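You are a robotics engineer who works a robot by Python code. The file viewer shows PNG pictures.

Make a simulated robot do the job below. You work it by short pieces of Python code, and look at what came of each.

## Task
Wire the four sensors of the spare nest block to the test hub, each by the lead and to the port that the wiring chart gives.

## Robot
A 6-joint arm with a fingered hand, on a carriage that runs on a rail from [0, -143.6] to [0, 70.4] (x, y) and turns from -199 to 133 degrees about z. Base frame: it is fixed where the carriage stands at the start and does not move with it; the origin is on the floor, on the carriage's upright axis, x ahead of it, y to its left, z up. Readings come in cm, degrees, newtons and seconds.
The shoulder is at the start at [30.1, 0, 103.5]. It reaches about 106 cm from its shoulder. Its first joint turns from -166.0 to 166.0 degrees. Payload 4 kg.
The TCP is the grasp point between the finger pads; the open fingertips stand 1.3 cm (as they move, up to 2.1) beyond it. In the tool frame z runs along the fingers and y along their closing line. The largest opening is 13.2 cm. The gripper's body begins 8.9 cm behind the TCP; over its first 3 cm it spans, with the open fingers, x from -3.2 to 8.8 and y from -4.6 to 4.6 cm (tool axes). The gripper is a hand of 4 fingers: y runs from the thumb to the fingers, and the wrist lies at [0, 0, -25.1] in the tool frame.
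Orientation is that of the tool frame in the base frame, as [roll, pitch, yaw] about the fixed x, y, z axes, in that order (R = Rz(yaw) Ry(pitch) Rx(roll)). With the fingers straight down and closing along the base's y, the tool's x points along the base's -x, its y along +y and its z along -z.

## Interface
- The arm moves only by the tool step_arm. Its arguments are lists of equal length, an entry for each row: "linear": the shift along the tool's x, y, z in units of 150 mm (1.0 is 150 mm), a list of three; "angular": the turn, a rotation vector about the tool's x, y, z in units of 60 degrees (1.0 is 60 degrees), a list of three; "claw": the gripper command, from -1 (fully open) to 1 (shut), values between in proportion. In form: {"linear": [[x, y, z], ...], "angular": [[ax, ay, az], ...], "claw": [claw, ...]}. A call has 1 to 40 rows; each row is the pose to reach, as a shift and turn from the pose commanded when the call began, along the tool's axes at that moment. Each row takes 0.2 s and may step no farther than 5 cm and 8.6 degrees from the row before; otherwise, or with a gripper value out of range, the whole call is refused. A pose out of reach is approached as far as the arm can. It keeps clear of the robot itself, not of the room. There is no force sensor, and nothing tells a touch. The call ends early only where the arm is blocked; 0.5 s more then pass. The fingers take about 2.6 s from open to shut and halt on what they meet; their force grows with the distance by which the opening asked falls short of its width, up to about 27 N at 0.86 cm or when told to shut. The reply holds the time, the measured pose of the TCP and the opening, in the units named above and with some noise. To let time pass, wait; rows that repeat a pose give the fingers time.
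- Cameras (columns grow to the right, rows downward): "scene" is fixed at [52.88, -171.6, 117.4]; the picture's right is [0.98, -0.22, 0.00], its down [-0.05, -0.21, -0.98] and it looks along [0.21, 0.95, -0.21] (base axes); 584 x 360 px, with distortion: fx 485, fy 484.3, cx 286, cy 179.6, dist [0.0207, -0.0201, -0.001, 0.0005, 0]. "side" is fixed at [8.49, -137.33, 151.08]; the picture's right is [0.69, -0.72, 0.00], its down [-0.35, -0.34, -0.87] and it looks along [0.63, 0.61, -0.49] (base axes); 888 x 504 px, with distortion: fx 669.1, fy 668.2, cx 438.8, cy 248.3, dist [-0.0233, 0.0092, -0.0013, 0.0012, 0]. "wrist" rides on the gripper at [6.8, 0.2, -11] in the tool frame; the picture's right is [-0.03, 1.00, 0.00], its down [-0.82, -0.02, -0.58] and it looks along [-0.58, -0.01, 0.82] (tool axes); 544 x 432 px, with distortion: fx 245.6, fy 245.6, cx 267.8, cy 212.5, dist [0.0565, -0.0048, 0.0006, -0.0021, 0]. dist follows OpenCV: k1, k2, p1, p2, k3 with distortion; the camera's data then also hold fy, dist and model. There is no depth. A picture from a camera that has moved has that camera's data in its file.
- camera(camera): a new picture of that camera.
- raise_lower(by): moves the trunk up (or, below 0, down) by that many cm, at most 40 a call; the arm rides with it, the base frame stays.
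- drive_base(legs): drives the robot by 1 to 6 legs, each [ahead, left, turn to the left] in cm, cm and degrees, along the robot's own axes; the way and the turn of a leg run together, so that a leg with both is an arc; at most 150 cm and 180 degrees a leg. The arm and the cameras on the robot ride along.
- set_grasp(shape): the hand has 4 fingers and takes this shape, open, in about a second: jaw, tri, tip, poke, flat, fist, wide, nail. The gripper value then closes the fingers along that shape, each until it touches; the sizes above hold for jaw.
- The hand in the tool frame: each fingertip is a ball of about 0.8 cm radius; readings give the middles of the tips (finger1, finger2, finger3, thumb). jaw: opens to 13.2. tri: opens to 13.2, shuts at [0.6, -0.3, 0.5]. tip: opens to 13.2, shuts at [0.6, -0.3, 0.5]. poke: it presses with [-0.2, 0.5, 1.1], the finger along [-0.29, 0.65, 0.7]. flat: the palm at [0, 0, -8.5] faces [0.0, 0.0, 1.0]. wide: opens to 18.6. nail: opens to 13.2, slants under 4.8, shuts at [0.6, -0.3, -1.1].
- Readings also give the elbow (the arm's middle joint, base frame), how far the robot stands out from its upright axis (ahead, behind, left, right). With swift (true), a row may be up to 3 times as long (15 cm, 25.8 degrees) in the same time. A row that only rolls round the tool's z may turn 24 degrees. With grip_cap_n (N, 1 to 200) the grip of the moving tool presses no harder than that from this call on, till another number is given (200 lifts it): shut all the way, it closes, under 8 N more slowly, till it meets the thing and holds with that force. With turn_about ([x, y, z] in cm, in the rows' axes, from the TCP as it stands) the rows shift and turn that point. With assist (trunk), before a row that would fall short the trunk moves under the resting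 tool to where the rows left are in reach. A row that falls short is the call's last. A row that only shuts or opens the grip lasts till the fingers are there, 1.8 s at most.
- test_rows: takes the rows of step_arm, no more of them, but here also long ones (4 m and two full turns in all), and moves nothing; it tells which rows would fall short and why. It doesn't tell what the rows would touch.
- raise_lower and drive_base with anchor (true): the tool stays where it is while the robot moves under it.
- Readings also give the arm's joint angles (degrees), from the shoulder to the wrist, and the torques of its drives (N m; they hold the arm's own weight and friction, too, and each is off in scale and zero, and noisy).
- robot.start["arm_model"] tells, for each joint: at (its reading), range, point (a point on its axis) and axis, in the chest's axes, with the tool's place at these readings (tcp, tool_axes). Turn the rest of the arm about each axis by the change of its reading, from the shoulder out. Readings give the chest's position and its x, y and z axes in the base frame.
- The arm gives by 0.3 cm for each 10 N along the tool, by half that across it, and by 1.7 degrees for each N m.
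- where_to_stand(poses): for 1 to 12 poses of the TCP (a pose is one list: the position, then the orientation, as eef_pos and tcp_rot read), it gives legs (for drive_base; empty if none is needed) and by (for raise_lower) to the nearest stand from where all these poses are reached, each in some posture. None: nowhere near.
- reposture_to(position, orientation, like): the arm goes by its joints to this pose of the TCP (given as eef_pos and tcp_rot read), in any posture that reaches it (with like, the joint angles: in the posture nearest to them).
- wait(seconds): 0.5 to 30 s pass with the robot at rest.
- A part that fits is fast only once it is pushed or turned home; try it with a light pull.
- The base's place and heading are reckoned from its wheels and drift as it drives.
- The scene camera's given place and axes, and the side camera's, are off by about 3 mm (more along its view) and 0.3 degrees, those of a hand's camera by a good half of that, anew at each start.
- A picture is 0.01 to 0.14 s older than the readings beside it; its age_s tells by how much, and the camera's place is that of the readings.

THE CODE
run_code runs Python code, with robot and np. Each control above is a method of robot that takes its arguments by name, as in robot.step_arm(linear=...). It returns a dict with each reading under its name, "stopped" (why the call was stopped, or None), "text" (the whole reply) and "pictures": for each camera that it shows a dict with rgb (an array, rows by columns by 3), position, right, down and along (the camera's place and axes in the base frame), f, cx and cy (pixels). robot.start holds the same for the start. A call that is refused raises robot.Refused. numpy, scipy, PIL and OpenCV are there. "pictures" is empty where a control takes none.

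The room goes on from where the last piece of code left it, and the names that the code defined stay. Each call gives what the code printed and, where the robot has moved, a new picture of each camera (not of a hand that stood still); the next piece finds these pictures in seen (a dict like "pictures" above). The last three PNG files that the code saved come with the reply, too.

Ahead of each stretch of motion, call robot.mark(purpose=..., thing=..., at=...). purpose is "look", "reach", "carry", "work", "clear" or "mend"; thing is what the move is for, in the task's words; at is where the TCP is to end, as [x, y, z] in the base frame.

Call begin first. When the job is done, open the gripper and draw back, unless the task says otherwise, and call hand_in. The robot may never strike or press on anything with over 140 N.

Request:
begin()

```text
The code runs in /workdir/runs/start0.
time: 0.0
eef_pos: [45.35, -26.92, 110.03]
tcp_rot: [-180.0, 0.0, 179.9]
width: 13.19
shape: jaw
fingertips: [[1.8, 7.39, 0.53], [-1.85, 7.37, 0.47], [-1.76, -7.42, 0.5], [1.76, -7.42, 0.45]]
joint angles: [60.5, -12.5, 0.0, 125.0, 0.0, 67.5, -150.5]
joint torques: [0.12, -4.19, 0.57, -7.12, -0.08, 0.03, 0.03]
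elbow: [27.44, 4.33, 145.6]
trunk travel left (down, up): [-35.0, 27.8]
robot x, y, heading: [-0.28, -0.38, -0.1]
stands out: [50.9, 30.0, 93.4, 166.6]
chest position: [30.08, 0.02, 103.51]
chest axes: [[1.0, 0.0, 0.0], [0.0, 1.0, 0.0], [0.0, 0.0, 1.0]]
at 0 s; pictures: scene, wrist, side
```

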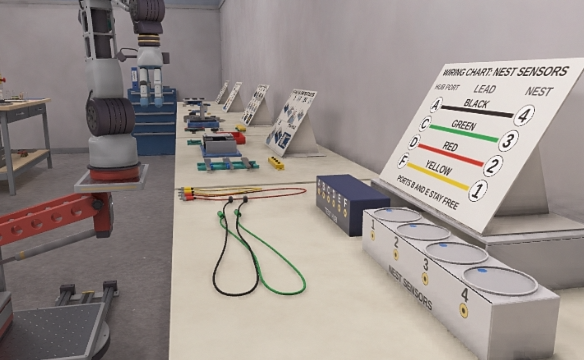

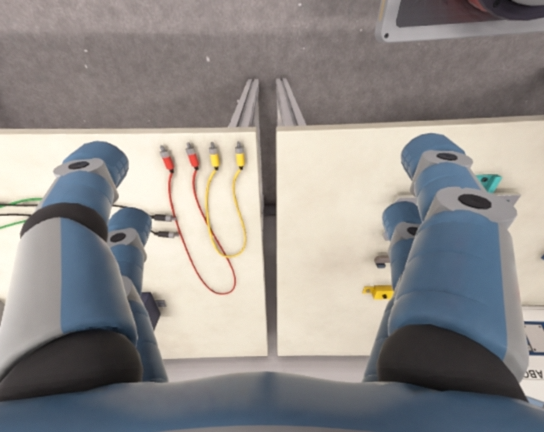

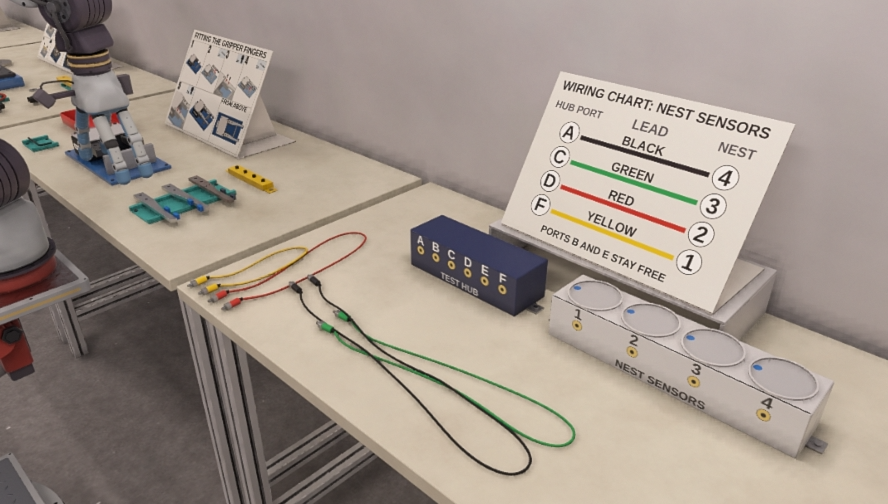

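```python
import numpy as np, cv2, json
from PIL import Image
s=robot.start
for k,v in s.items():
    if k!='pictures': print(k, v)
for c,p in s['pictures'].items():
    print(c,{k:(v if k!='rgb' else v.shape) for k,v in p.items()})
print(dir(robot))
import os; print(os.listdir('.'))
def crop(p,box,sc,name):
    im=Image.fromarray(p['rgb']).crop(box); im=im.resize((im.width*sc,im.height*sc),Image.BICUBIC); im.save(name)
P=s['pictures']
crop(P['side'],(170,210,410,380),5,'a.png')
crop(P['side'],(390,190,850,480),3,'b.png')
crop(P['scene'],(160,160,584,360),3,'c.png')
```

```text
stopped None
text time: 0.0
eef_pos: [45.35, -26.92, 110.03]
tcp_rot: [-180.0, 0.0, 179.9]
width: 13.19
shape: jaw
fingertips: [[1.8, 7.39, 0.53], [-1.85, 7.37, 0.47], [-1.76, -7.42, 0.5], [1.76, -7.42, 0.45]]
joint angles: [60.5, -12.5, 0.0, 125.0, 0.0, 67.5, -150.5]
joint torques: [0.12, -4.19, 0.57, -7.12, -0.08, 0.03, 0.03]
elbow: [27.44, 4.33, 145.6]
trunk travel left (down, up): [-35.0, 27.8]
robot x, y, heading: [-0.28, -0.38, -0.1]
stands out: [50.9, 30.0, 93.4, 166.6]
chest position: [30.08, 0.02, 103.51]
chest axes: [[1.0, 0.0, 0.0], [0.0, 1.0, 0.0], [0.0, 0.0, 1.0]]
time 0.0
eef_pos [45.35, -26.92, 110.03]
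tcp_rot [-180.0, 0.0, 179.9]
width 13.19
shape jaw
fingertips [[1.8, 7.39, 0.53], [-1.85, 7.37, 0.47], [-1.76, -7.42, 0.5], [1.76, -7.42, 0.45]]
joint angles [60.5, -12.5, 0.0, 125.0, 0.0, 67.5, -150.5]
joint torques [0.12, -4.19, 0.57, -7.12, -0.08, 0.03, 0.03]
elbow [27.44, 4.33, 145.6]
trunk travel left (down, up) [-35.0, 27.8]
robot x, y, heading [-0.28, -0.38, -0.1]
stands out [50.9, 30.0, 93.4, 166.6]
chest position [30.08, 0.02, 103.51]
chest axes [[1.0, 0.0, 0.0], [0.0, 1.0, 0.0], [0.0, 0.0, 1.0]]
arm_model {'at': [60.54, -12.52, 0.0, 125.04, 0.0, 67.48, -150.54], 'range': [[-164.0, 164.0], [-84.0, 118.0], [0.0, 0.0], [2.0, 147.0], [-164.0, 164.0], [-115.0, 115.0], [-172.0, 172.0]], 'point': [[0.0, 0.0, -16.25], [0.0, 0.0, 0.0], [-1.36, 2.4, 12.42], [-2.6, 4.6, 42.26], [3.62, -6.41, 41.35], [15.24, -26.98, 31.56], [15.24, -26.98, 24.56]], 'axis': [[0.0, 0.0, -1.0], [0.8707, 0.4918, 0.0], [0.0, 0.0, 0.0], [0.8707, 0.4918, 0.0], [0.4543, -0.8043, -0.383], [0.8707, 0.4918, -0.0001], [-0.0001, 0.0, -1.0]], 'slides': [False, False, False, False, False, False, False], 'tcp': [15.24, -26.98, 6.42], 'tool_axes': [[-1.0, 0.0, 0.0001], [0.0, 1.0, 0.0], [-0.0001, 0.0, -1.0]]}
scene {'position': array([  52.88, -171.6 ,  117.4 ]), 'right': array([ 0.9762, -0.2167,  0.    ]), 'down': array([-0.0465, -0.2093, -0.9767]), 'along': array([ 0.2117,  0.9535, -0.2144]), 'f': 485.0, 'cx': 286.0, 'cy': 179.6, 'fy': 484.3, 'dist': array([ 0.0207, -0.0201, -0.001 ,  0.0005,  0.    ]), 'model': 'radial', 'age_s': 0.041, 'rgb': (360, 584, 3)}
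wrist {'position': array([ 38.47, -26.67, 120.97]), 'right': array([2.620e-02, 9.997e-01, 3.000e-04]), 'down': array([ 0.8159, -0.0216,  0.5777]), 'along': array([ 0.5775, -0.0149, -0.8162]), 'f': 245.6, 'cx': 267.8, 'cy': 212.5, 'fy': 245.6, 'dist': array([ 0.0565, -0.0048,  0.0006, -0.0021,  0.    ]), 'model': 'radial', 'age_s': 0.014, 'rgb': (432, 544, 3)}
side {'position': array([   8.49, -137.33,  151.08]), 'right': array([ 0.693 , -0.7209,  0.    ]), 'down': array([-0.3508, -0.3372, -0.8736]), 'along': array([ 0.6298,  0.6054, -0.4866]), 'f': 669.1, 'cx': 438.8, 'cy': 248.3, 'fy': 668.2, 'dist': array([-0.0233,  0.0092, -0.0013,  0.0012,  0.    ]), 'model': 'radial', 'age_s': 0.043, 'rgb': (504, 888, 3)}
['Refused', '__class__', '__delattr__', '__dict__', '__dir__', '__doc__', '__eq__', '__firstlineno__', '__format__', '__ge__', '__getattr__', '__getattribute__', '__getstate__', '__gt__', '__hash__', '__init__', '__init_subclass__', '__le__', '__lt__', '__module__', '__ne__', '__new__', '__reduce__', '__reduce_ex__', '__repr__', '__setattr__', '__sizeof__', '__static_attributes__', '__str__', '__subclasshook__', '__weakref__', '_answer', '_n', 'start']
['now.json', '.link', '.new', '.mark', '.shown', 'printed.txt', 'pics']
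at 0 s; pictures: a.png, b.png, c.png
```

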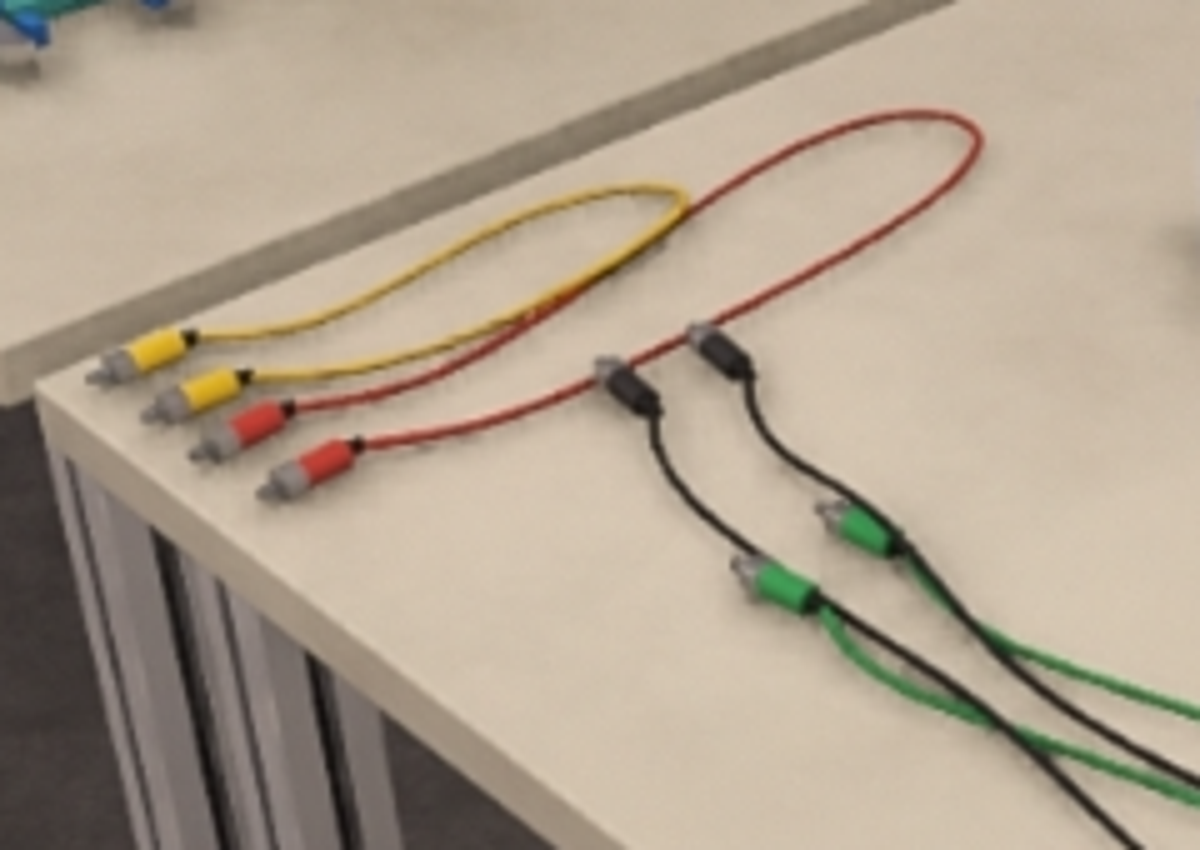

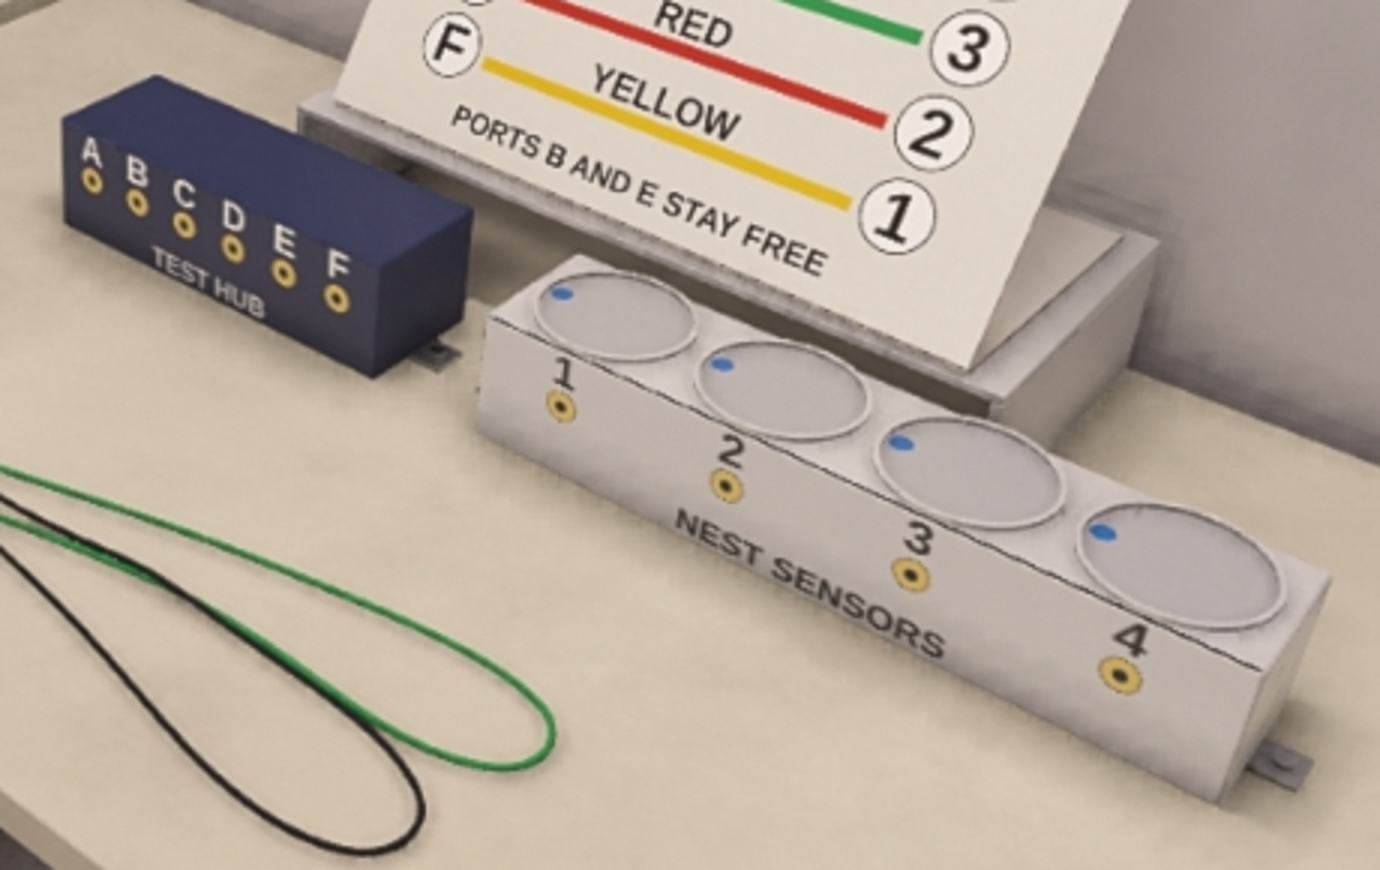

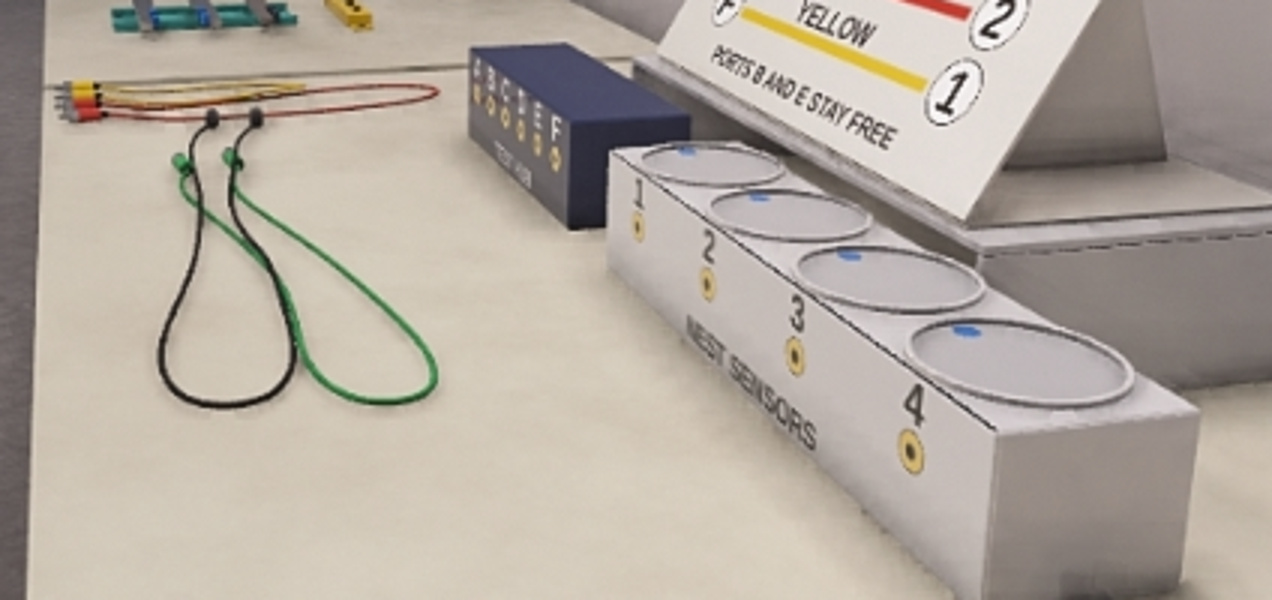

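```python
from scipy.spatial.transform import Rotation as Rot
from scipy.optimize import least_squares
def Kof(p): return np.array([[p['f'],0,p['cx']],[0,p['fy'],p['cy']],[0,0,1.]])
def Rcam(p):
    R=np.array([p['right'],p['down'],p['along']],float); U,_,Vt=np.linalg.svd(R); return U@Vt
def ray(p,uv):
    n=cv2.undistortPointsIter(np.array(uv,float).reshape(1,1,2),Kof(p),np.array(p['dist'],float),None,None,(3,100,1e-9)).ravel()
    d=Rcam(p).T@np.array([n[0],n[1],1.]); return np.array(p['position'],float), d/np.linalg.norm(d)
def proj(p,X):
    X=np.atleast_2d(np.array(X,float)); Xc=(X-p['position'])@Rcam(p).T
    uv,_=cv2.projectPoints(Xc,np.zeros(3),np.zeros(3),Kof(p),np.array(p['dist'],float)); return uv.reshape(-1,2).squeeze()
def tri(obs):
    A=np.zeros((3,3));b=np.zeros(3)
    for p,uv in obs:
        o,d=ray(p,uv);M=np.eye(3)-np.outer(d,d);A+=M;b+=M@o
    X=np.linalg.solve(A,b); return X,[np.round(proj(p,X)-uv,1) for p,uv in obs]
def onz(p,uv,z):
    o,d=ray(p,uv); return o+d*(z-o[2])/d[2]
def avgcam(c,n=6):
    L=[robot.camera(camera=c)['pictures'][c] for i in range(n)]
    p=dict(L[-1]); p['rgb']=np.mean([l['rgb'].astype(float) for l in L],0).round().astype(np.uint8)
    for k in ['position','right','down','along']: p[k]=np.mean([l[k] for l in L],0)
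    return p
def gcrop(p,box,sc,name,pts=None,step=10,grid=True):
    from PIL import ImageDraw
    im=Image.fromarray(p['rgb']).crop(box); im=im.resize((im.width*sc,im.height*sc),Image.LANCZOS); d=ImageDraw.Draw(im)
    if grid:
        for u in range((box[0]//step+1)*step,box[2],step):
            x=(u-box[0]+.5)*sc; d.line([x,0,x,8],fill=(0,0,255)); d.text((x+2,8),str(u),fill=(0,0,255))
        for v in range((box[1]//step+1)*step,box[3],step):
            y=(v-box[1]+.5)*sc; d.line([0,y,8,y],fill=(0,0,255)); d.text((10,y-4),str(v),fill=(0,0,255))
    if pts is not None:
        for u,v in np.atleast_2d(pts):
            x=(u-box[0]+.5)*sc;y=(v-box[1]+.5)*sc; d.line([x-4,y,x+4,y],fill=(255,0,255)); d.line([x,y-4,x,y+4],fill=(255,0,255))
    im.save(name)
S0=avgcam('side',8); C0=avgcam('scene',8); W0=avgcam('wrist',8)
gcrop(W0,(130,120,290,310),6,'a.png')
gcrop(S0,(400,205,560,325),8,'b.png')
gcrop(C0,(305,165,425,265),10,'c.png')
```

```text
at 0 s; pictures: a.png, b.png, c.png
```

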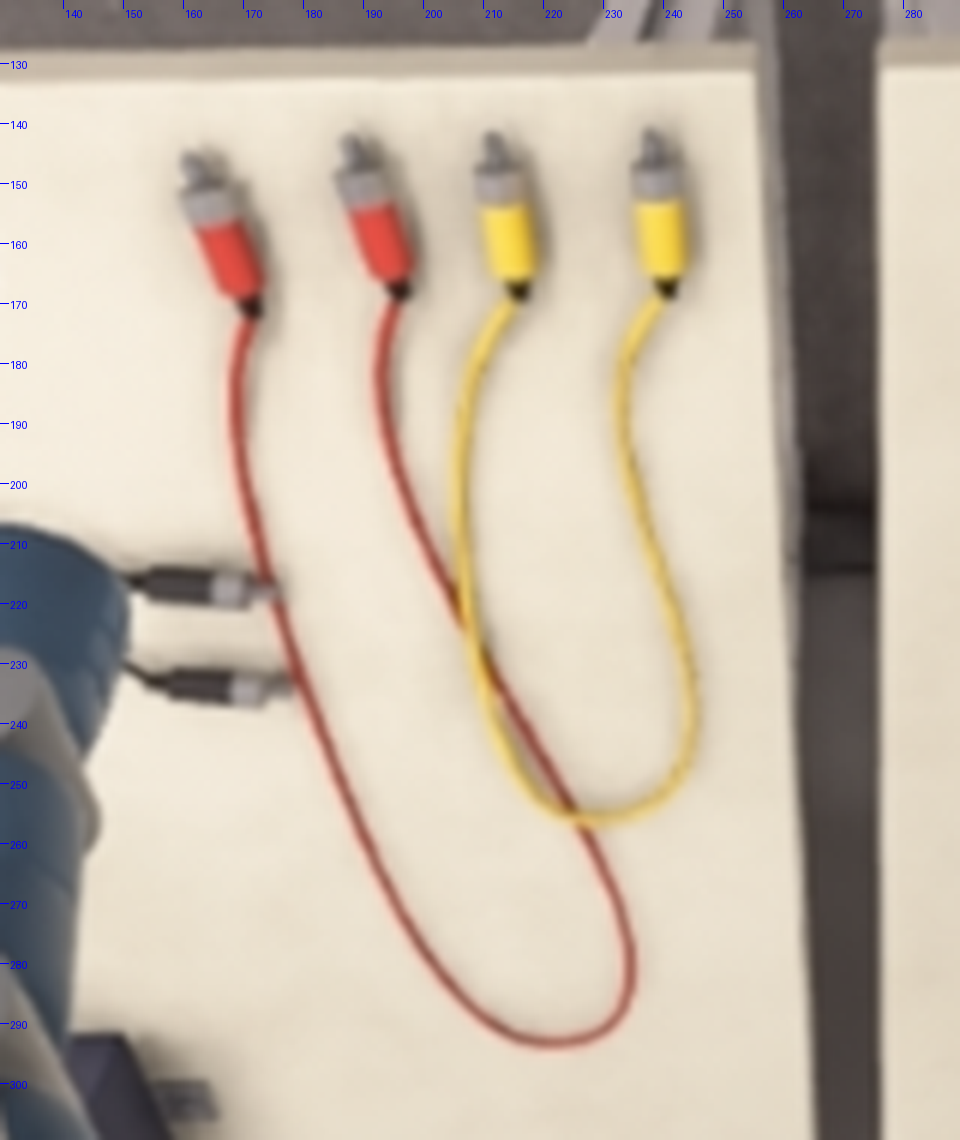

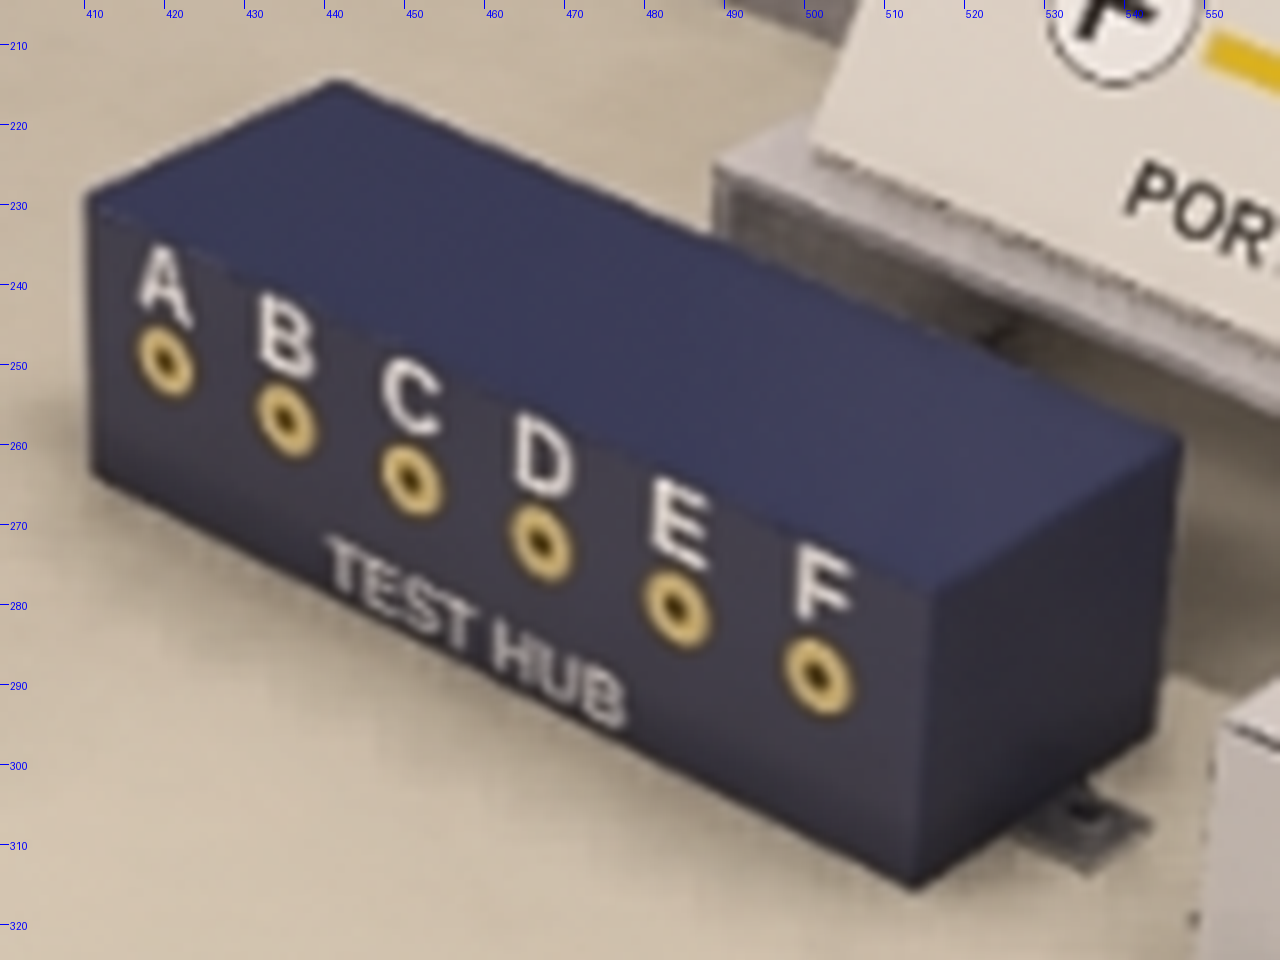

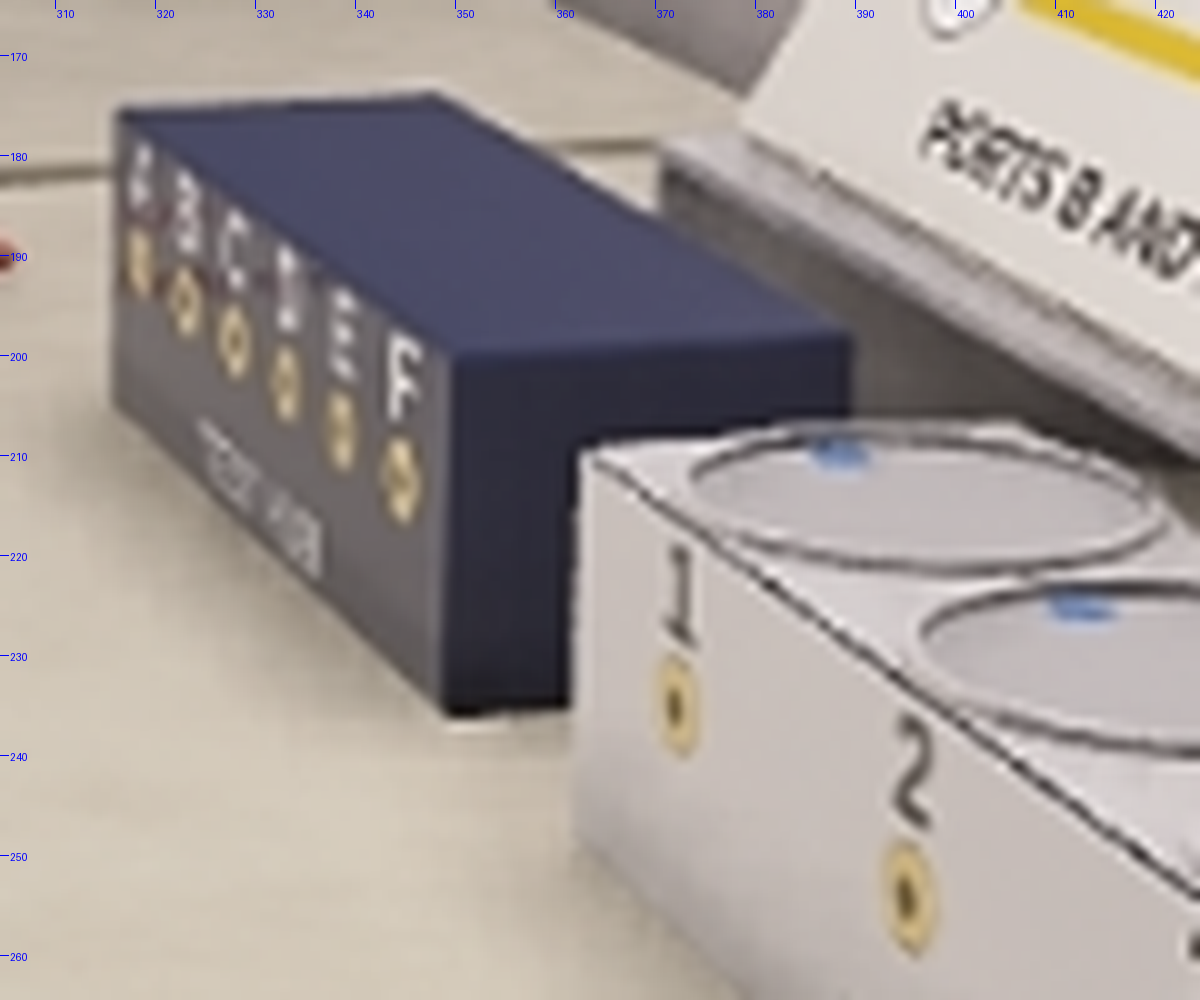

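```python
def goldc(p,uv,r=7):
    im=p['rgb'].astype(float); u0,v0=int(round(uv[0])),int(round(uv[1]))
    sub=im[v0-r:v0+r+1,u0-r:u0+r+1]; w=sub[...,0]-sub[...,2]; w=w-np.percentile(w,25); w=np.clip(w-0.25*w.max(),0,None)
    vv,uu=np.mgrid[v0-r:v0+r+1,u0-r:u0+r+1]; return np.array([(w*uu).sum(),(w*vv).sum()])/w.sum()
sd={'A':(420.2,249.5),'B':(435.2,257),'C':(450.8,264.4),'D':(467,272.2),'E':(484,280.4),'F':(501.6,288.8),'1':(576.7,325),'2':(631.7,351.5),'3':(693,381.3),'4':(763,415)}
sc={'A':(318.5,190.5),'B':(322.9,194.5),'C':(327.8,198.6),'D':(333,203),'E':(338.5,207.6),'F':(344.5,212.4),'1':(372.2,235.2),'2':(395.4,254.2),'3':(424.7,278.3),'4':(463.3,310.3)}
SK={}
for k in sd:
    a=goldc(S0,sd[k],8); b=goldc(C0,sc[k],7) if k.isdigit() else sc[k]
    X,e=tri([(S0,a),(C0,b)]); SK[k]=X; print(k,np.round(a,1),np.round(b,1),X.round(2),e)
for n,a,b in [('hub FL top',(410.3,228.7),(316,175.5)),('hub FR top',(516,278.5),(349.7,200)),('hub FR bot',(513.7,315.7),(348.8,236.3)),('hub FL bot',(411,263.5),(315.6,204.8)),('hub BR top',(547.3,259),(389.7,197.8)),('hub BL top',(441.7,214.2),(348,173.7))]:
    X,e=tri([(S0,a),(C0,b)]); print(n,X.round(2),e)
gcrop(S0,(180,262,260,322),14,'a.png')
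gcrop(S0,(275,265,375,345),12,'b.png')
gcrop(C0,(170,175,270,235),12,'c.png')
```

```text
A [420.3 249.7] [318.5 190.5] [ 86.67 -57.26  88.47] [array([-0.,  0.]), array([ 0., -0.])]
B [435.4 256.9] [322.9 194.5] [ 86.62 -61.31  88.46] [array([-0.1,  0.2]), array([ 0.1, -0.1])]
C [451.  264.5] [327.8 198.6] [ 86.63 -65.3   88.44] [array([-0.1,  0.2]), array([ 0.1, -0.1])]
D [467.2 272.3] [333 203] [ 86.62 -69.32  88.43] [array([-0.1,  0.3]), array([ 0.1, -0.2])]
E [484.2 280.6] [338.5 207.6] [ 86.57 -73.39  88.46] [array([-0.1,  0.2]), array([ 0.1, -0.2])]
F [501.8 289. ] [344.5 212.4] [ 86.54 -77.43  88.49] [array([-0.1,  0.2]), array([ 0.1, -0.1])]
1 [576.6 325. ] [372.3 235.1] [ 86.49 -92.8   88.55] [array([-0.,  0.]), array([ 0., -0.])]
2 [631.7 351.5] [395.5 254.1] [  86.44 -102.66   88.59] [array([ 0., -0.]), array([-0.,  0.])]
3 [693.3 381.1] [424.8 278.4] [  86.37 -112.48   88.62] [array([ 0., -0.]), array([-0.,  0.])]
4 [763.1 414.5] [463.4 310.1] [  86.31 -122.3    88.66] [array([ 0., -0.]), array([-0.,  0.])]
hub FL top [ 86.84 -54.37  91.81] [array([-0.2,  0.4]), array([ 0.2, -0.3])]
hub FR top [ 86.53 -80.32  91.93] [array([ 0. , -0.1]), array([-0. ,  0.1])]
hub FR bot [ 86.65 -80.23  84.12] [array([-0.2,  0.4]), array([ 0.2, -0.3])]
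hub FL bot [ 86.87 -54.3   84.01] [array([-0.2,  0.5]), array([ 0.2, -0.3])]
hub BR top [ 95.38 -80.32  91.96] [array([-0.1,  0.3]), array([ 0.2, -0.2])]
hub BL top [ 95.43 -54.51  91.92] [array([-0.2,  0.4]), array([ 0.2, -0.3])]
at 0 s; pictures: a.png, b.png, c.png
```

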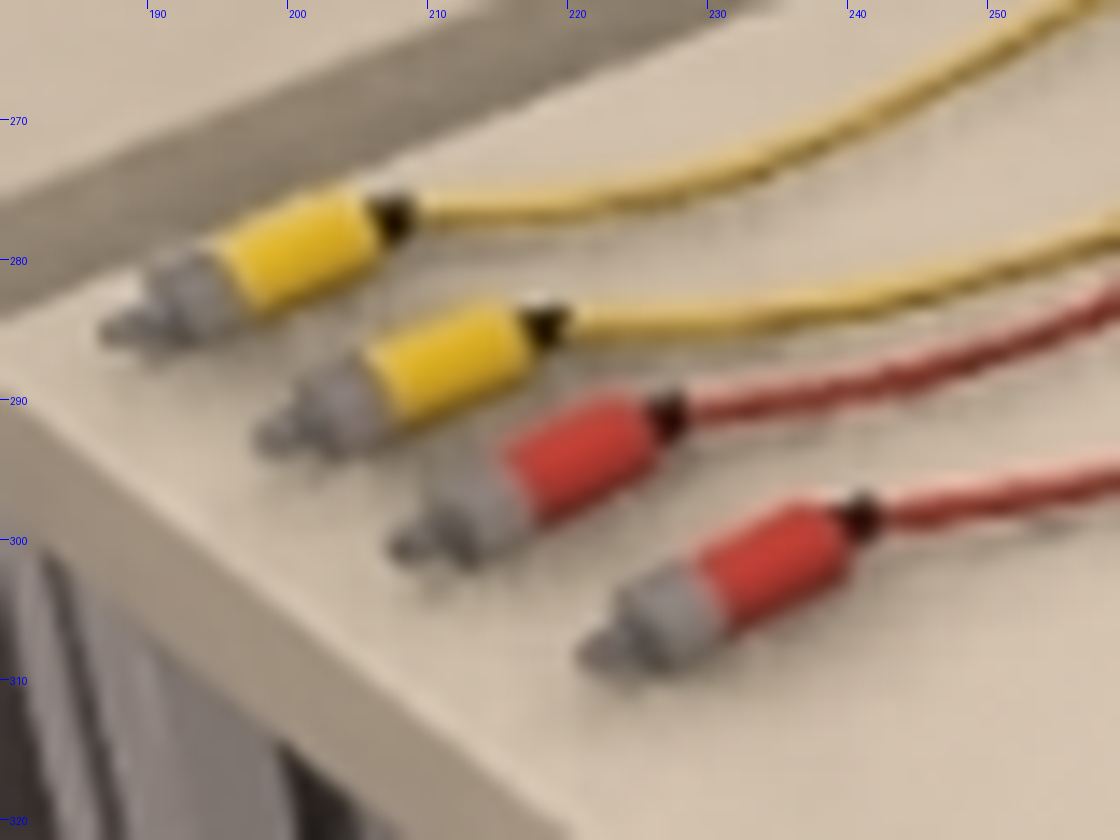

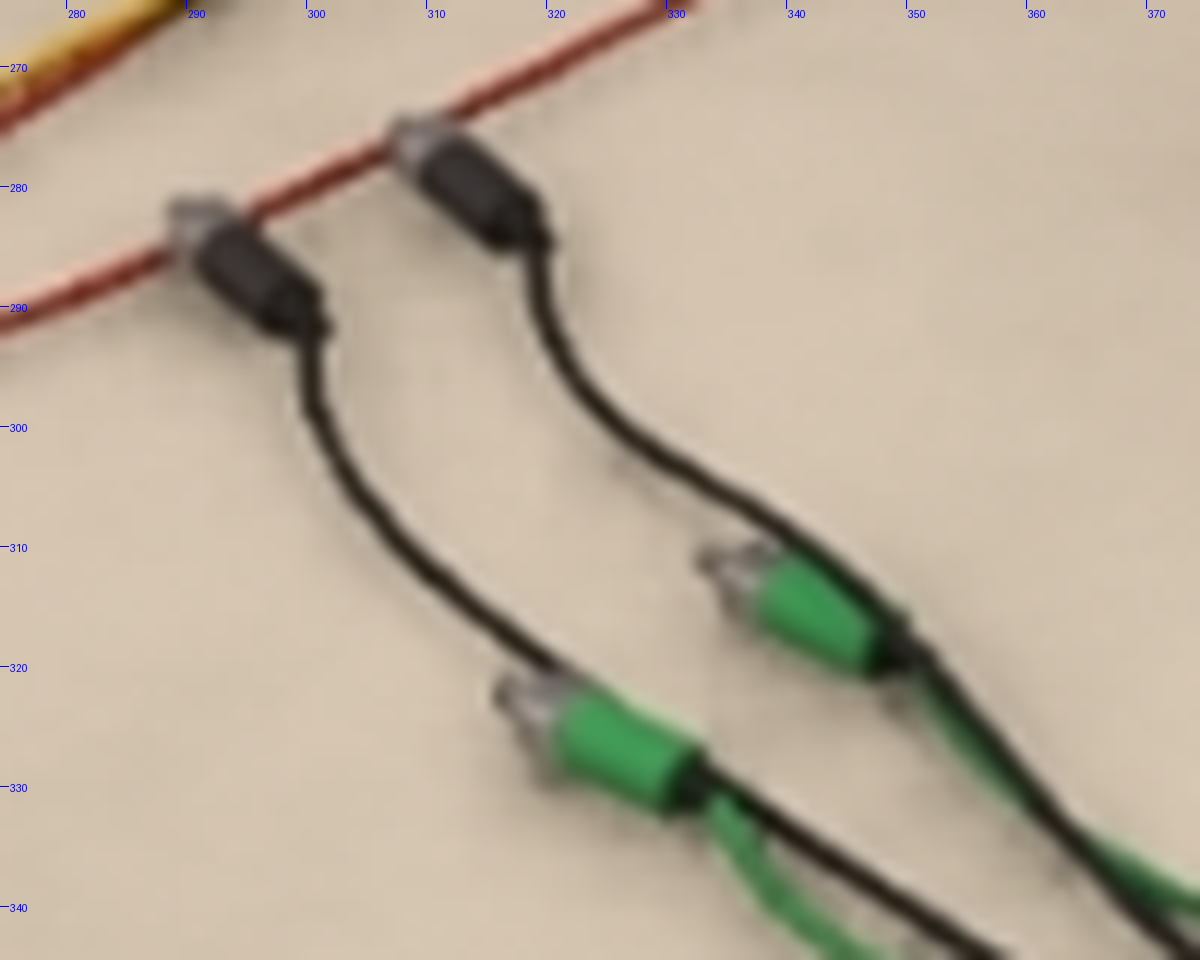

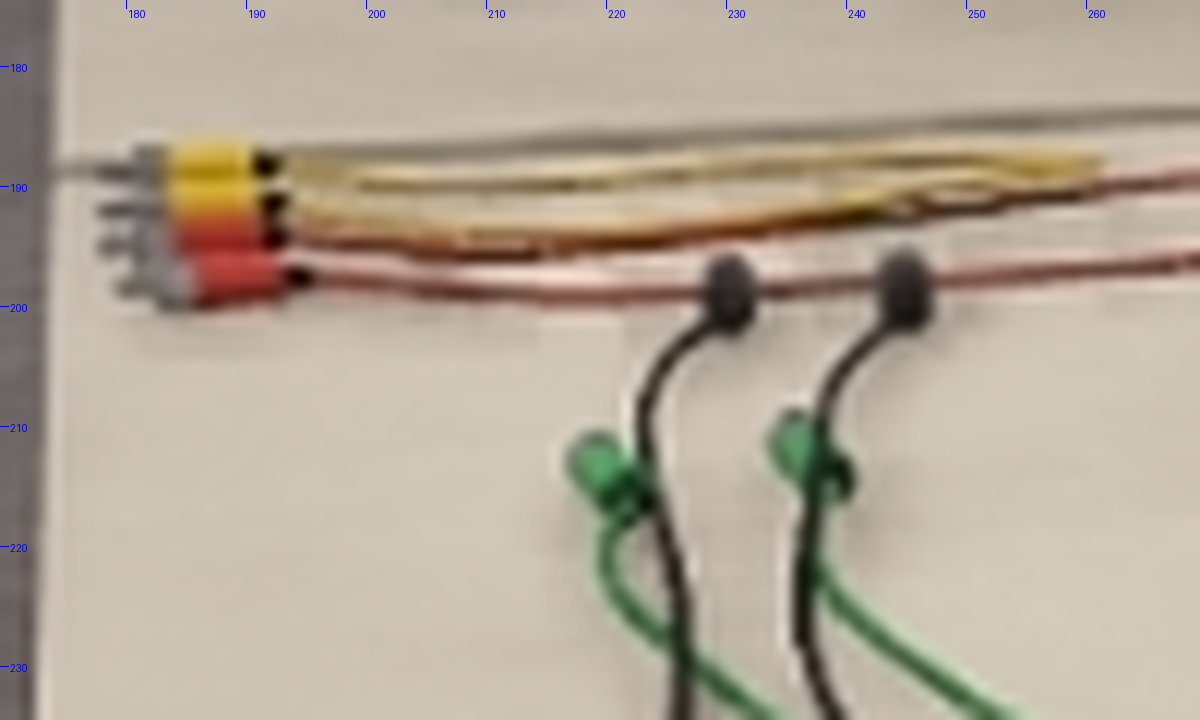

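```python
obs={'Y1tip':[(S0,(186.7,285.3)),(W0,(237.8,140.7)),(C0,(177.5,188.7))],'Y1end':[(S0,(208.7,276.6)),(W0,(240.6,169.3)),(C0,(192.7,188.1))],
'Y2tip':[(S0,(197.8,293)),(W0,(211.2,141.2)),(C0,(177.6,191.9))],'Y2end':[(S0,(219.7,284.2)),(W0,(216.1,169.7)),(C0,(193.2,191.2))],
'R1tip':[(S0,(207.4,300.9)),(W0,(187.5,141.8)),(C0,(177.7,195))],'R1end':[(S0,(228.3,290.8)),(W0,(196.4,169.5)),(C0,(193.3,194.2))],
'R2tip':[(S0,(221,308.6)),(W0,(160.8,144.7)),(C0,(179.2,198.5))],'R2end':[(S0,(242,298.3)),(W0,(171.8,172.3)),(C0,(195.5,197.5))],
'K1c':[(S0,(295.5,287.3)),(W0,(159.5,217)),(C0,(230.3,199))],'K2c':[(S0,(314,280.3)),(W0,(162.5,233.5)),(C0,(244.8,198.7))],
'G1c':[(S0,(326,326.5)),(C0,(220,214))],'G2c':[(S0,(342.7,315.5)),(C0,(236.8,212.3))]}
PT={}
for k,o in obs.items():
    X,e=tri(o);PT[k]=X;print(k,X.round(2),e)
for a in ['Y1','Y2','R1','R2']:
    d=PT[a+'tip']-PT[a+'end'];print(a,np.linalg.norm(d).round(2),np.degrees(np.arctan2(d[1],d[0])).round(1))
for n,uv in [('K1tip',(176.5,218.2)),('K1end',(150.3,216.2)),('K2tip',(178.5,233.8)),('K2end',(154,233)),('Ywl',(235,158)),('Ywr',(243.5,158)),('pin/col',(238.6,146.7)),('col/body',(239,152.7)),('body/end',(240,165.7))]:
    print(n,onz(W0,uv,84.8).round(2))
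for n,uv in [('G1tip',(316,322)),('G1end',(333,330.5)),('G2tip',(332.7,311)),('G2end',(349.5,319)),('corner',(177,287.5)),('edge',(380,500))]:
    print(n,onz(S0,uv,84.8 if n[0]=='G' else 84).round(2))
def trace(p,pts,z=84.3):
    Q=np.array([onz(p,q,z) for q in pts]); print(Q[:,:2].round(1).tolist(), np.linalg.norm(np.diff(Q,axis=0),axis=1).sum())
trace(W0,[(240.6,169.3),(234,179),(233,190),(238,210),(244,230),(244,247),(237,254),(226,256),(216,249),(208,227),(206,200),(209,180),(216,169.7)])
trace(W0,[(196.4,169.5),(193,181),(196,198),(207,223),(225,255),(233,273),(234,286),(222,293),(208,287),(193,267),(180,233),(170,200),(169,183),(172,172)])
trace(S0,[(300,293),(302,302),(311,312),(333,329),(360,347),(390,372),(420,405),(450,445),(480,466),(510,474),(528,466),(528,452),(510,429),(480,406),(440,380),(400,360),(370,342),(350,319),(325,299),(319,286)])
trace(S0,[(333,331),(340,341),(360,352),(400,365),(440,383),(480,407),(520,435),(555,446),(574,437),(568,420),(530,400),(480,379),(420,355),(375,340),(360,332),(350,320)])
gcrop(S0,(280,270,600,490),4,'a.png',step=20)
gcrop(W0,(0,100,280,360),4,'b.png',step=20)
```

```text
Y1tip [ 51.4  -31.35  84.77] [array([0.4, 1.4]), array([1. , 3.5]), array([-1.6, -0.2])]
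Y1end [ 55.88 -31.39  84.73] [array([0.3, 1.2]), array([0.7, 2.1]), array([-1. , -0.2])]
Y2tip [ 51.43 -35.33  84.79] [array([0.1, 1.6]), array([1.1, 3.7]), array([-1.5, -0.3])]
Y2end [ 55.89 -35.33  84.74] [array([0.2, 1.3]), array([0.7, 2.3]), array([-1. , -0.2])]
R1tip [ 51.42 -38.84  84.75] [array([0.4, 1.4]), array([1.2, 3.4]), array([-1.6, -0.3])]
R1end [ 55.81 -38.47  84.68] [array([0.2, 1.5]), array([0.8, 2.3]), array([-1. , -0.4])]
R2tip [ 51.8  -42.86  84.79] [array([0.4, 1.6]), array([1.4, 3.5]), array([-1.7, -0.4])]
R2end [ 56.23 -42.47  84.7 ] [array([0.3, 1.4]), array([0.9, 2.3]), array([-1.1, -0.3])]
K1c [ 65.01 -46.78  84.88] [array([1.1, 1.6]), array([1.1, 2.3]), array([-1.7, -0.3])]
K2c [ 68.84 -47.29  84.88] [array([1.2, 1.6]), array([1., 2.]), array([-1.5, -0.3])]
G1c [ 61.62 -59.83  84.66] [array([-0.1,  0.2]), array([ 0.1, -0.1])]
G2c [ 65.68 -59.29  84.65] [array([-0.,  0.]), array([ 0., -0.])]
Y1 4.48 179.5
Y2 4.46 179.9
R1 4.41 -175.2
R2 4.45 -175.0
K1tip [ 64.89 -43.93  84.8 ]
K1end [ 64.31 -48.44  84.8 ]
K2tip [ 68.57 -44.44  84.8 ]
K2end [ 68.23 -48.92  84.8 ]
Ywl [ 53.55 -32.15  84.8 ]
Ywr [ 53.58 -30.83  84.8 ]
pin/col [ 51.77 -31.41  84.8 ]
col/body [ 52.71 -31.44  84.8 ]
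body/end [ 54.86 -31.49  84.8 ]
G1tip [ 61.18 -57.69  84.8 ]
G1end [ 61.66 -61.71  84.8 ]
G2tip [ 65.22 -57.12  84.8 ]
G2end [ 65.71 -61.11  84.8 ]
corner [ 50.43 -29.04  84.  ]
edge [ 44.25 -92.89  84.  ]
[[55.7, -31.5], [57.4, -32.8], [59.5, -33.2], [63.7, -32.7], [68.4, -32.0], [72.8, -32.4], [74.8, -34.0], [75.3, -36.3], [73.2, -38.1], [67.5, -38.8], [61.4, -38.1], [57.5, -36.9], [55.7, -35.5]] 43.55109294923496
[[55.6, -38.6], [57.7, -39.6], [61.0, -39.8], [66.5, -38.8], [75.0, -36.5], [80.5, -35.4], [84.9, -35.6], [87.3, -38.7], [85.0, -41.6], [78.3, -43.7], [68.8, -44.4], [61.3, -44.3], [57.9, -43.6], [56.0, -42.6]] 67.40018323845004
[[65.1, -47.6], [63.6, -50.3], [62.8, -54.0], [62.3, -60.8], [62.3, -67.9], [61.4, -76.0], [59.4, -84.6], [56.7, -93.0], [56.7, -98.4], [58.4, -102.0], [61.0, -102.8], [63.0, -101.4], [64.7, -97.0], [65.3, -91.0], [65.4, -82.9], [64.5, -75.0], [64.3, -68.0], [66.2, -60.6], [67.1, -52.5], [69.0, -48.2]] 115.48783049633214
[[62.0, -61.2], [61.0, -64.3], [61.4, -68.9], [63.7, -75.9], [64.9, -83.3], [65.1, -91.1], [64.7, -98.7], [66.3, -103.3], [69.5, -104.2], [71.7, -101.8], [71.3, -95.4], [69.8, -87.1], [67.6, -76.4], [65.2, -68.2], [64.9, -64.7], [66.0, -60.8]] 91.34829593428465
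at 0 s; pictures: a.png, b.png
```

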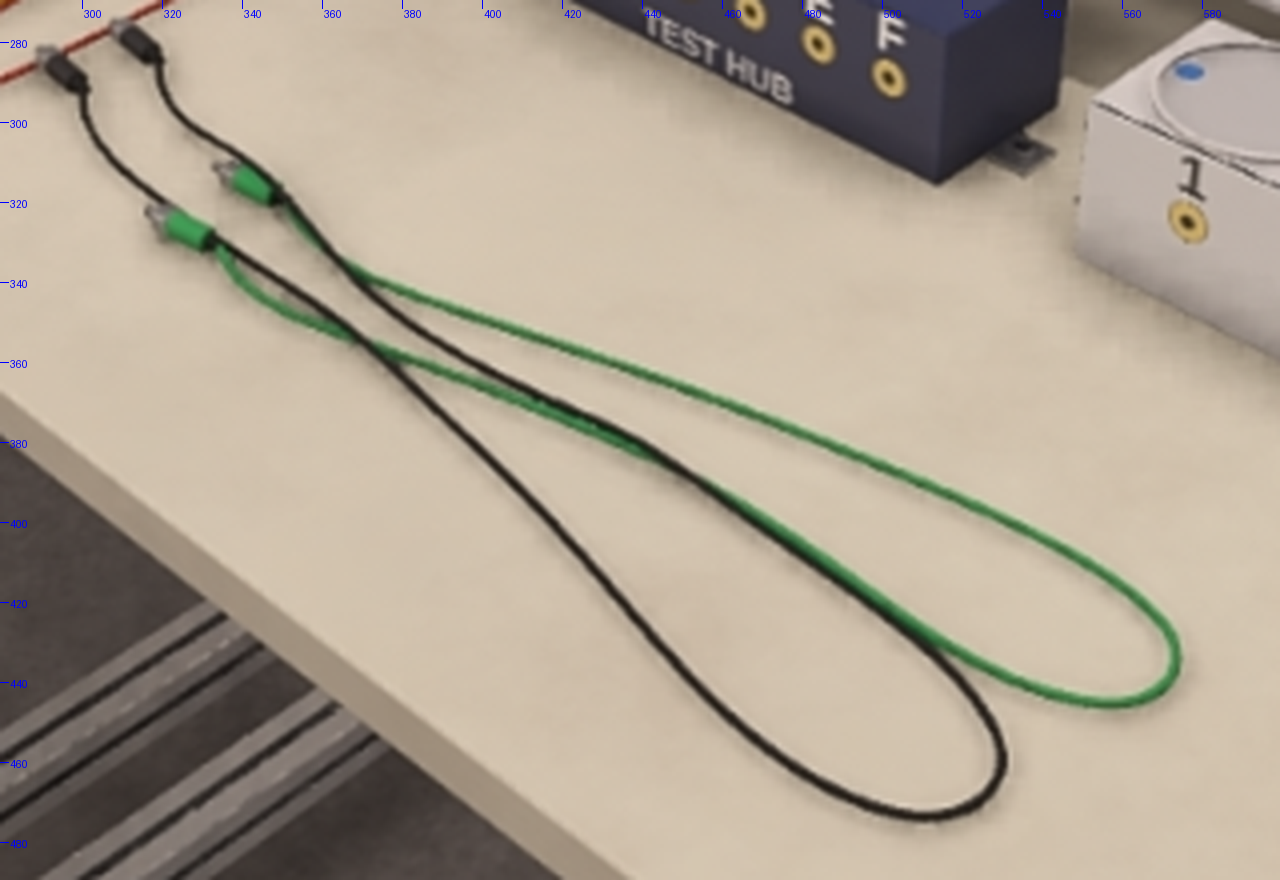

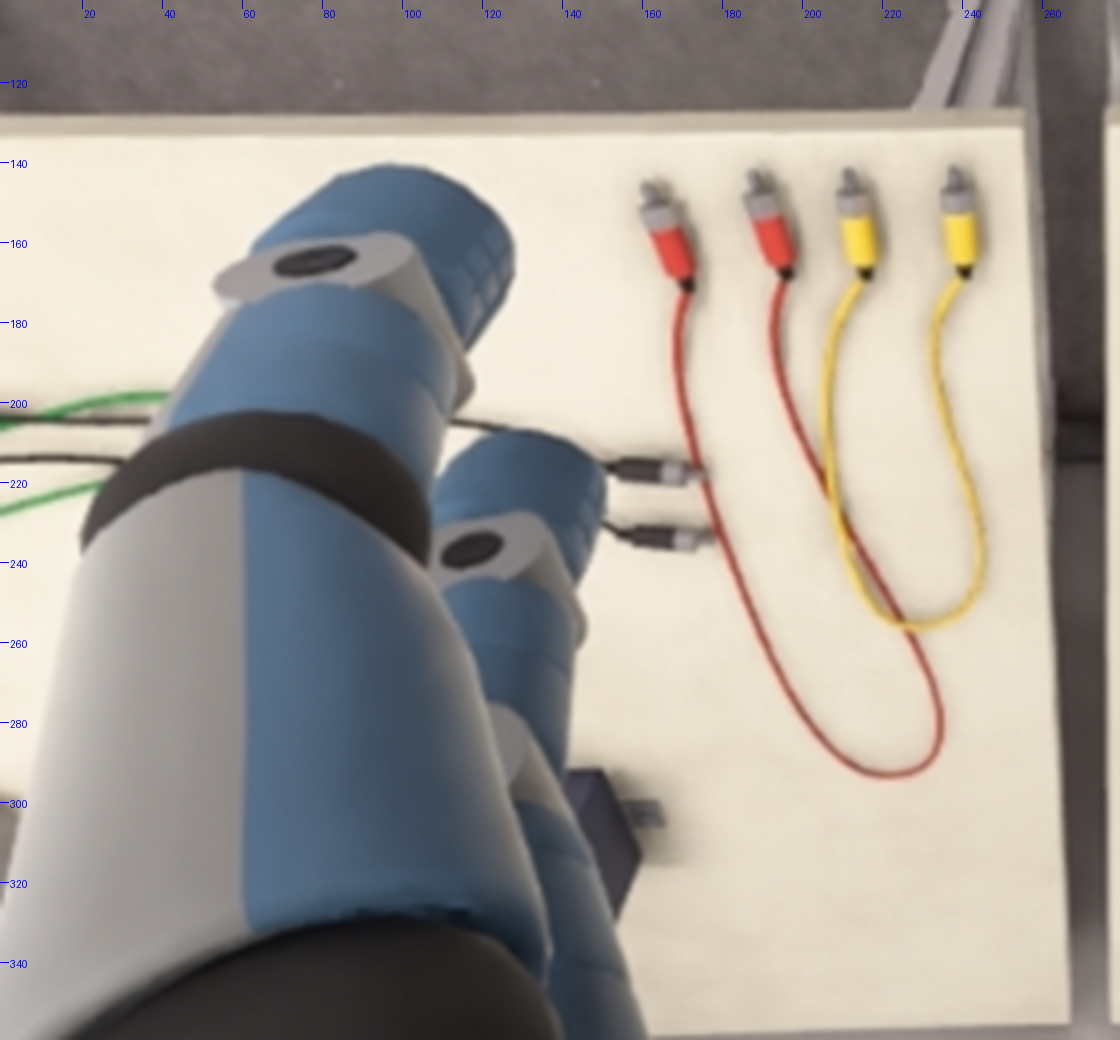

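```python
AM=robot.start['arm_model']; q0=np.array(AM['at']); QR=np.array(AM['range'])
def fk(q,chest):
    R=np.eye(3);t=np.zeros(3); pts=[]
    for i in range(7):
        a=np.array(AM['axis'][i]);p=np.array(AM['point'][i]); pts.append(R@p+t+chest)
        if np.linalg.norm(a)<.5: continue
        Ri=Rot.from_rotvec(a/np.linalg.norm(a)*np.radians(q[i]-q0[i])).as_matrix()
        t=t+R@(p-Ri@p);R=R@Ri
    return R@np.array(AM['tcp'])+t+chest, R@np.array(AM['tool_axes']).T, pts
def ik(p,R,chest,qi):
    idx=[0,1,3,4,5,6]
    def f(x):
        q=np.zeros(7);q[idx]=x;pp,RR,_=fk(q,chest); return np.r_[pp-p,30*Rot.from_matrix(RR@R.T).as_rotvec()]
    r=least_squares(f,np.array(qi,float)[idx]); q=np.zeros(7);q[idx]=r.x; return q,np.linalg.norm(r.fun)
def Rhand(az,tilt=0):
    # tool -x points along azimuth az; tilt>0 leans the hand back (fingers point forward-down)
    return Rot.from_euler('z',az,degrees=True).as_matrix()@Rot.from_euler('y',-tilt,degrees=True).as_matrix()@np.diag([-1.,1,-1])
for cy in [-75,-85,-92]:
    ch=np.array([30.08,cy,103.5]); print(cy)
    for n,p,az in [('K2',(68.8,-49,86),85),('K1',(65,-49,86),83),('G1',(61.6,-62,86),97),('G2',(65.7,-61,86),97),('Y1',(56,-31.4,86),-180),('R2',(56,-42.5,86),-175),('A',(82.5,-57.3,89),0),('F',(82.5,-77.4,89),0),('4',(82.5,-122.3,89),0)]:
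        out=[]
        for tilt in [0,15]:
            j1=-np.degrees(np.arctan2(p[1]-cy,p[0]-30))
            q,e=ik(np.array(p),Rhand(az,tilt),ch,[j1,20,0,100,0,60,-90-j1-az]); out.append((q.round(0).astype(int).tolist(),round(e,2)))
        print(' ',n,out)
gcrop(S0,(10,0,210,200),5,'a.png',grid=False)
gcrop(C0,(110,0,190,125),8,'b.png',grid=False)
```

```text
-75
  K2 [([-34, 26, 0, 120, 0, 34, -141], np.float64(0.0)), ([-27, 23, 0, 126, 31, 25, -176], np.float64(0.0))]
  K1 [([-37, 23, 0, 125, 0, 32, -136], np.float64(0.0)), ([-30, 20, 0, 132, 34, 22, -174], np.float64(0.0))]
  G1 [([-22, 15, 0, 140, 0, 25, -165], np.float64(0.0)), ([-11, 15, 0, 142, 36, 26, -209], np.float64(0.0))]
  G2 [([-21, 18, 0, 134, 0, 28, -166], np.float64(0.0)), ([-12, 19, 0, 136, 33, 28, -205], np.float64(0.0))]
  Y1 [([-59, 30, 0, 112, 0, 38, 149], np.float64(0.0)), ([-53, 34, 0, 106, 16, 50, 132], np.float64(0.0))]
  R2 [([-51, 21, 0, 128, 0, 30, 136], np.float64(0.0)), ([-46, 26, 0, 121, 14, 45, 120], np.float64(0.0))]
  A [([-19, 32, 0, 103, 0, 46, -71], np.float64(0.0)), ([-21, 26, 0, 115, -12, 26, -58], np.float64(0.0))]
  F [([3, 29, 0, 108, 0, 43, -93], np.float64(0.0)), ([3, 23, 0, 120, 2, 22, -95], np.float64(0.0))]
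  4 [([42, 50, 0, 66, 0, 63, -132], np.float64(0.0)), ([46, 44, 0, 80, 15, 46, -145], np.float64(0.0))]
-85
  K2 [([-43, 32, 0, 108, 0, 40, -132], np.float64(0.0)), ([-38, 28, 0, 117, 25, 27, -159], np.float64(0.0))]
  K1 [([-46, 29, 0, 113, 0, 37, -127], np.float64(0.0)), ([-41, 25, 0, 123, 26, 23, -156], np.float64(0.0))]
  G1 [([-36, 19, 0, 133, 0, 28, -151], np.float64(0.0)), ([-27, 18, 0, 137, 37, 24, -193], np.float64(0.0))]
  G2 [([-34, 23, 0, 126, 0, 31, -153], np.float64(0.0)), ([-26, 21, 0, 131, 33, 27, -190], np.float64(0.0))]
  Y1 [([-64, 39, 0, 95, 0, 46, 154], np.float64(0.0)), ([-59, 43, 0, 88, 15, 58, 140], np.float64(0.0))]
  R2 [([-59, 29, 0, 114, 0, 37, 144], np.float64(0.0)), ([-53, 34, 0, 107, 14, 51, 128], np.float64(0.0))]
  A [([-28, 36, 0, 95, 0, 49, -62], np.float64(0.0)), ([-31, 31, 0, 106, -15, 31, -47], np.float64(0.0))]
  F [([-8, 29, 0, 107, 0, 44, -82], np.float64(0.0)), ([-9, 24, 0, 119, -6, 23, -75], np.float64(0.0))]
  4 [([35, 42, 0, 83, 0, 55, -125], np.float64(0.0)), ([39, 36, 0, 95, 15, 38, -141], np.float64(0.0))]
-92
  K2 [([-48, 37, 0, 99, 0, 45, -127], np.float64(0.0)), ([-44, 33, 0, 109, 21, 29, -149], np.float64(0.0))]
  K1 [([-51, 34, 0, 104, 0, 42, -122], np.float64(0.0)), ([-47, 30, 0, 114, 21, 25, -144], np.float64(0.0))]
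  G1 [([-44, 23, 0, 125, 0, 32, -143], np.float64(0.0)), ([-36, 21, 0, 131, 34, 24, -181], np.float64(0.0))]
  G2 [([-41, 26, 0, 119, 0, 35, -146], np.float64(0.0)), ([-34, 24, 0, 125, 30, 27, -180], np.float64(0.0))]
  Y1 [([-67, 46, 0, 80, 0, 54, 157], np.float64(0.0)), ([-62, 50, 0, 73, 15, 65, 145], np.float64(0.0))]
  R2 [([-62, 35, 0, 103, 0, 43, 147], np.float64(0.0)), ([-57, 39, 0, 95, 14, 56, 133], np.float64(0.0))]
  A [([-34, 40, 0, 87, 0, 53, -56], np.float64(0.0)), ([-37, 35, 0, 99, -15, 36, -41], np.float64(0.0))]
  F [([-16, 31, 0, 104, 0, 45, -74], np.float64(0.0)), ([-18, 25, 0, 116, -11, 25, -63], np.float64(0.0))]
  4 [([30, 37, 0, 92, 0, 51, -120], np.float64(0.0)), ([33, 32, 0, 104, 15, 33, -135], np.float64(0.0))]
at 0 s; pictures: a.png, b.png
```

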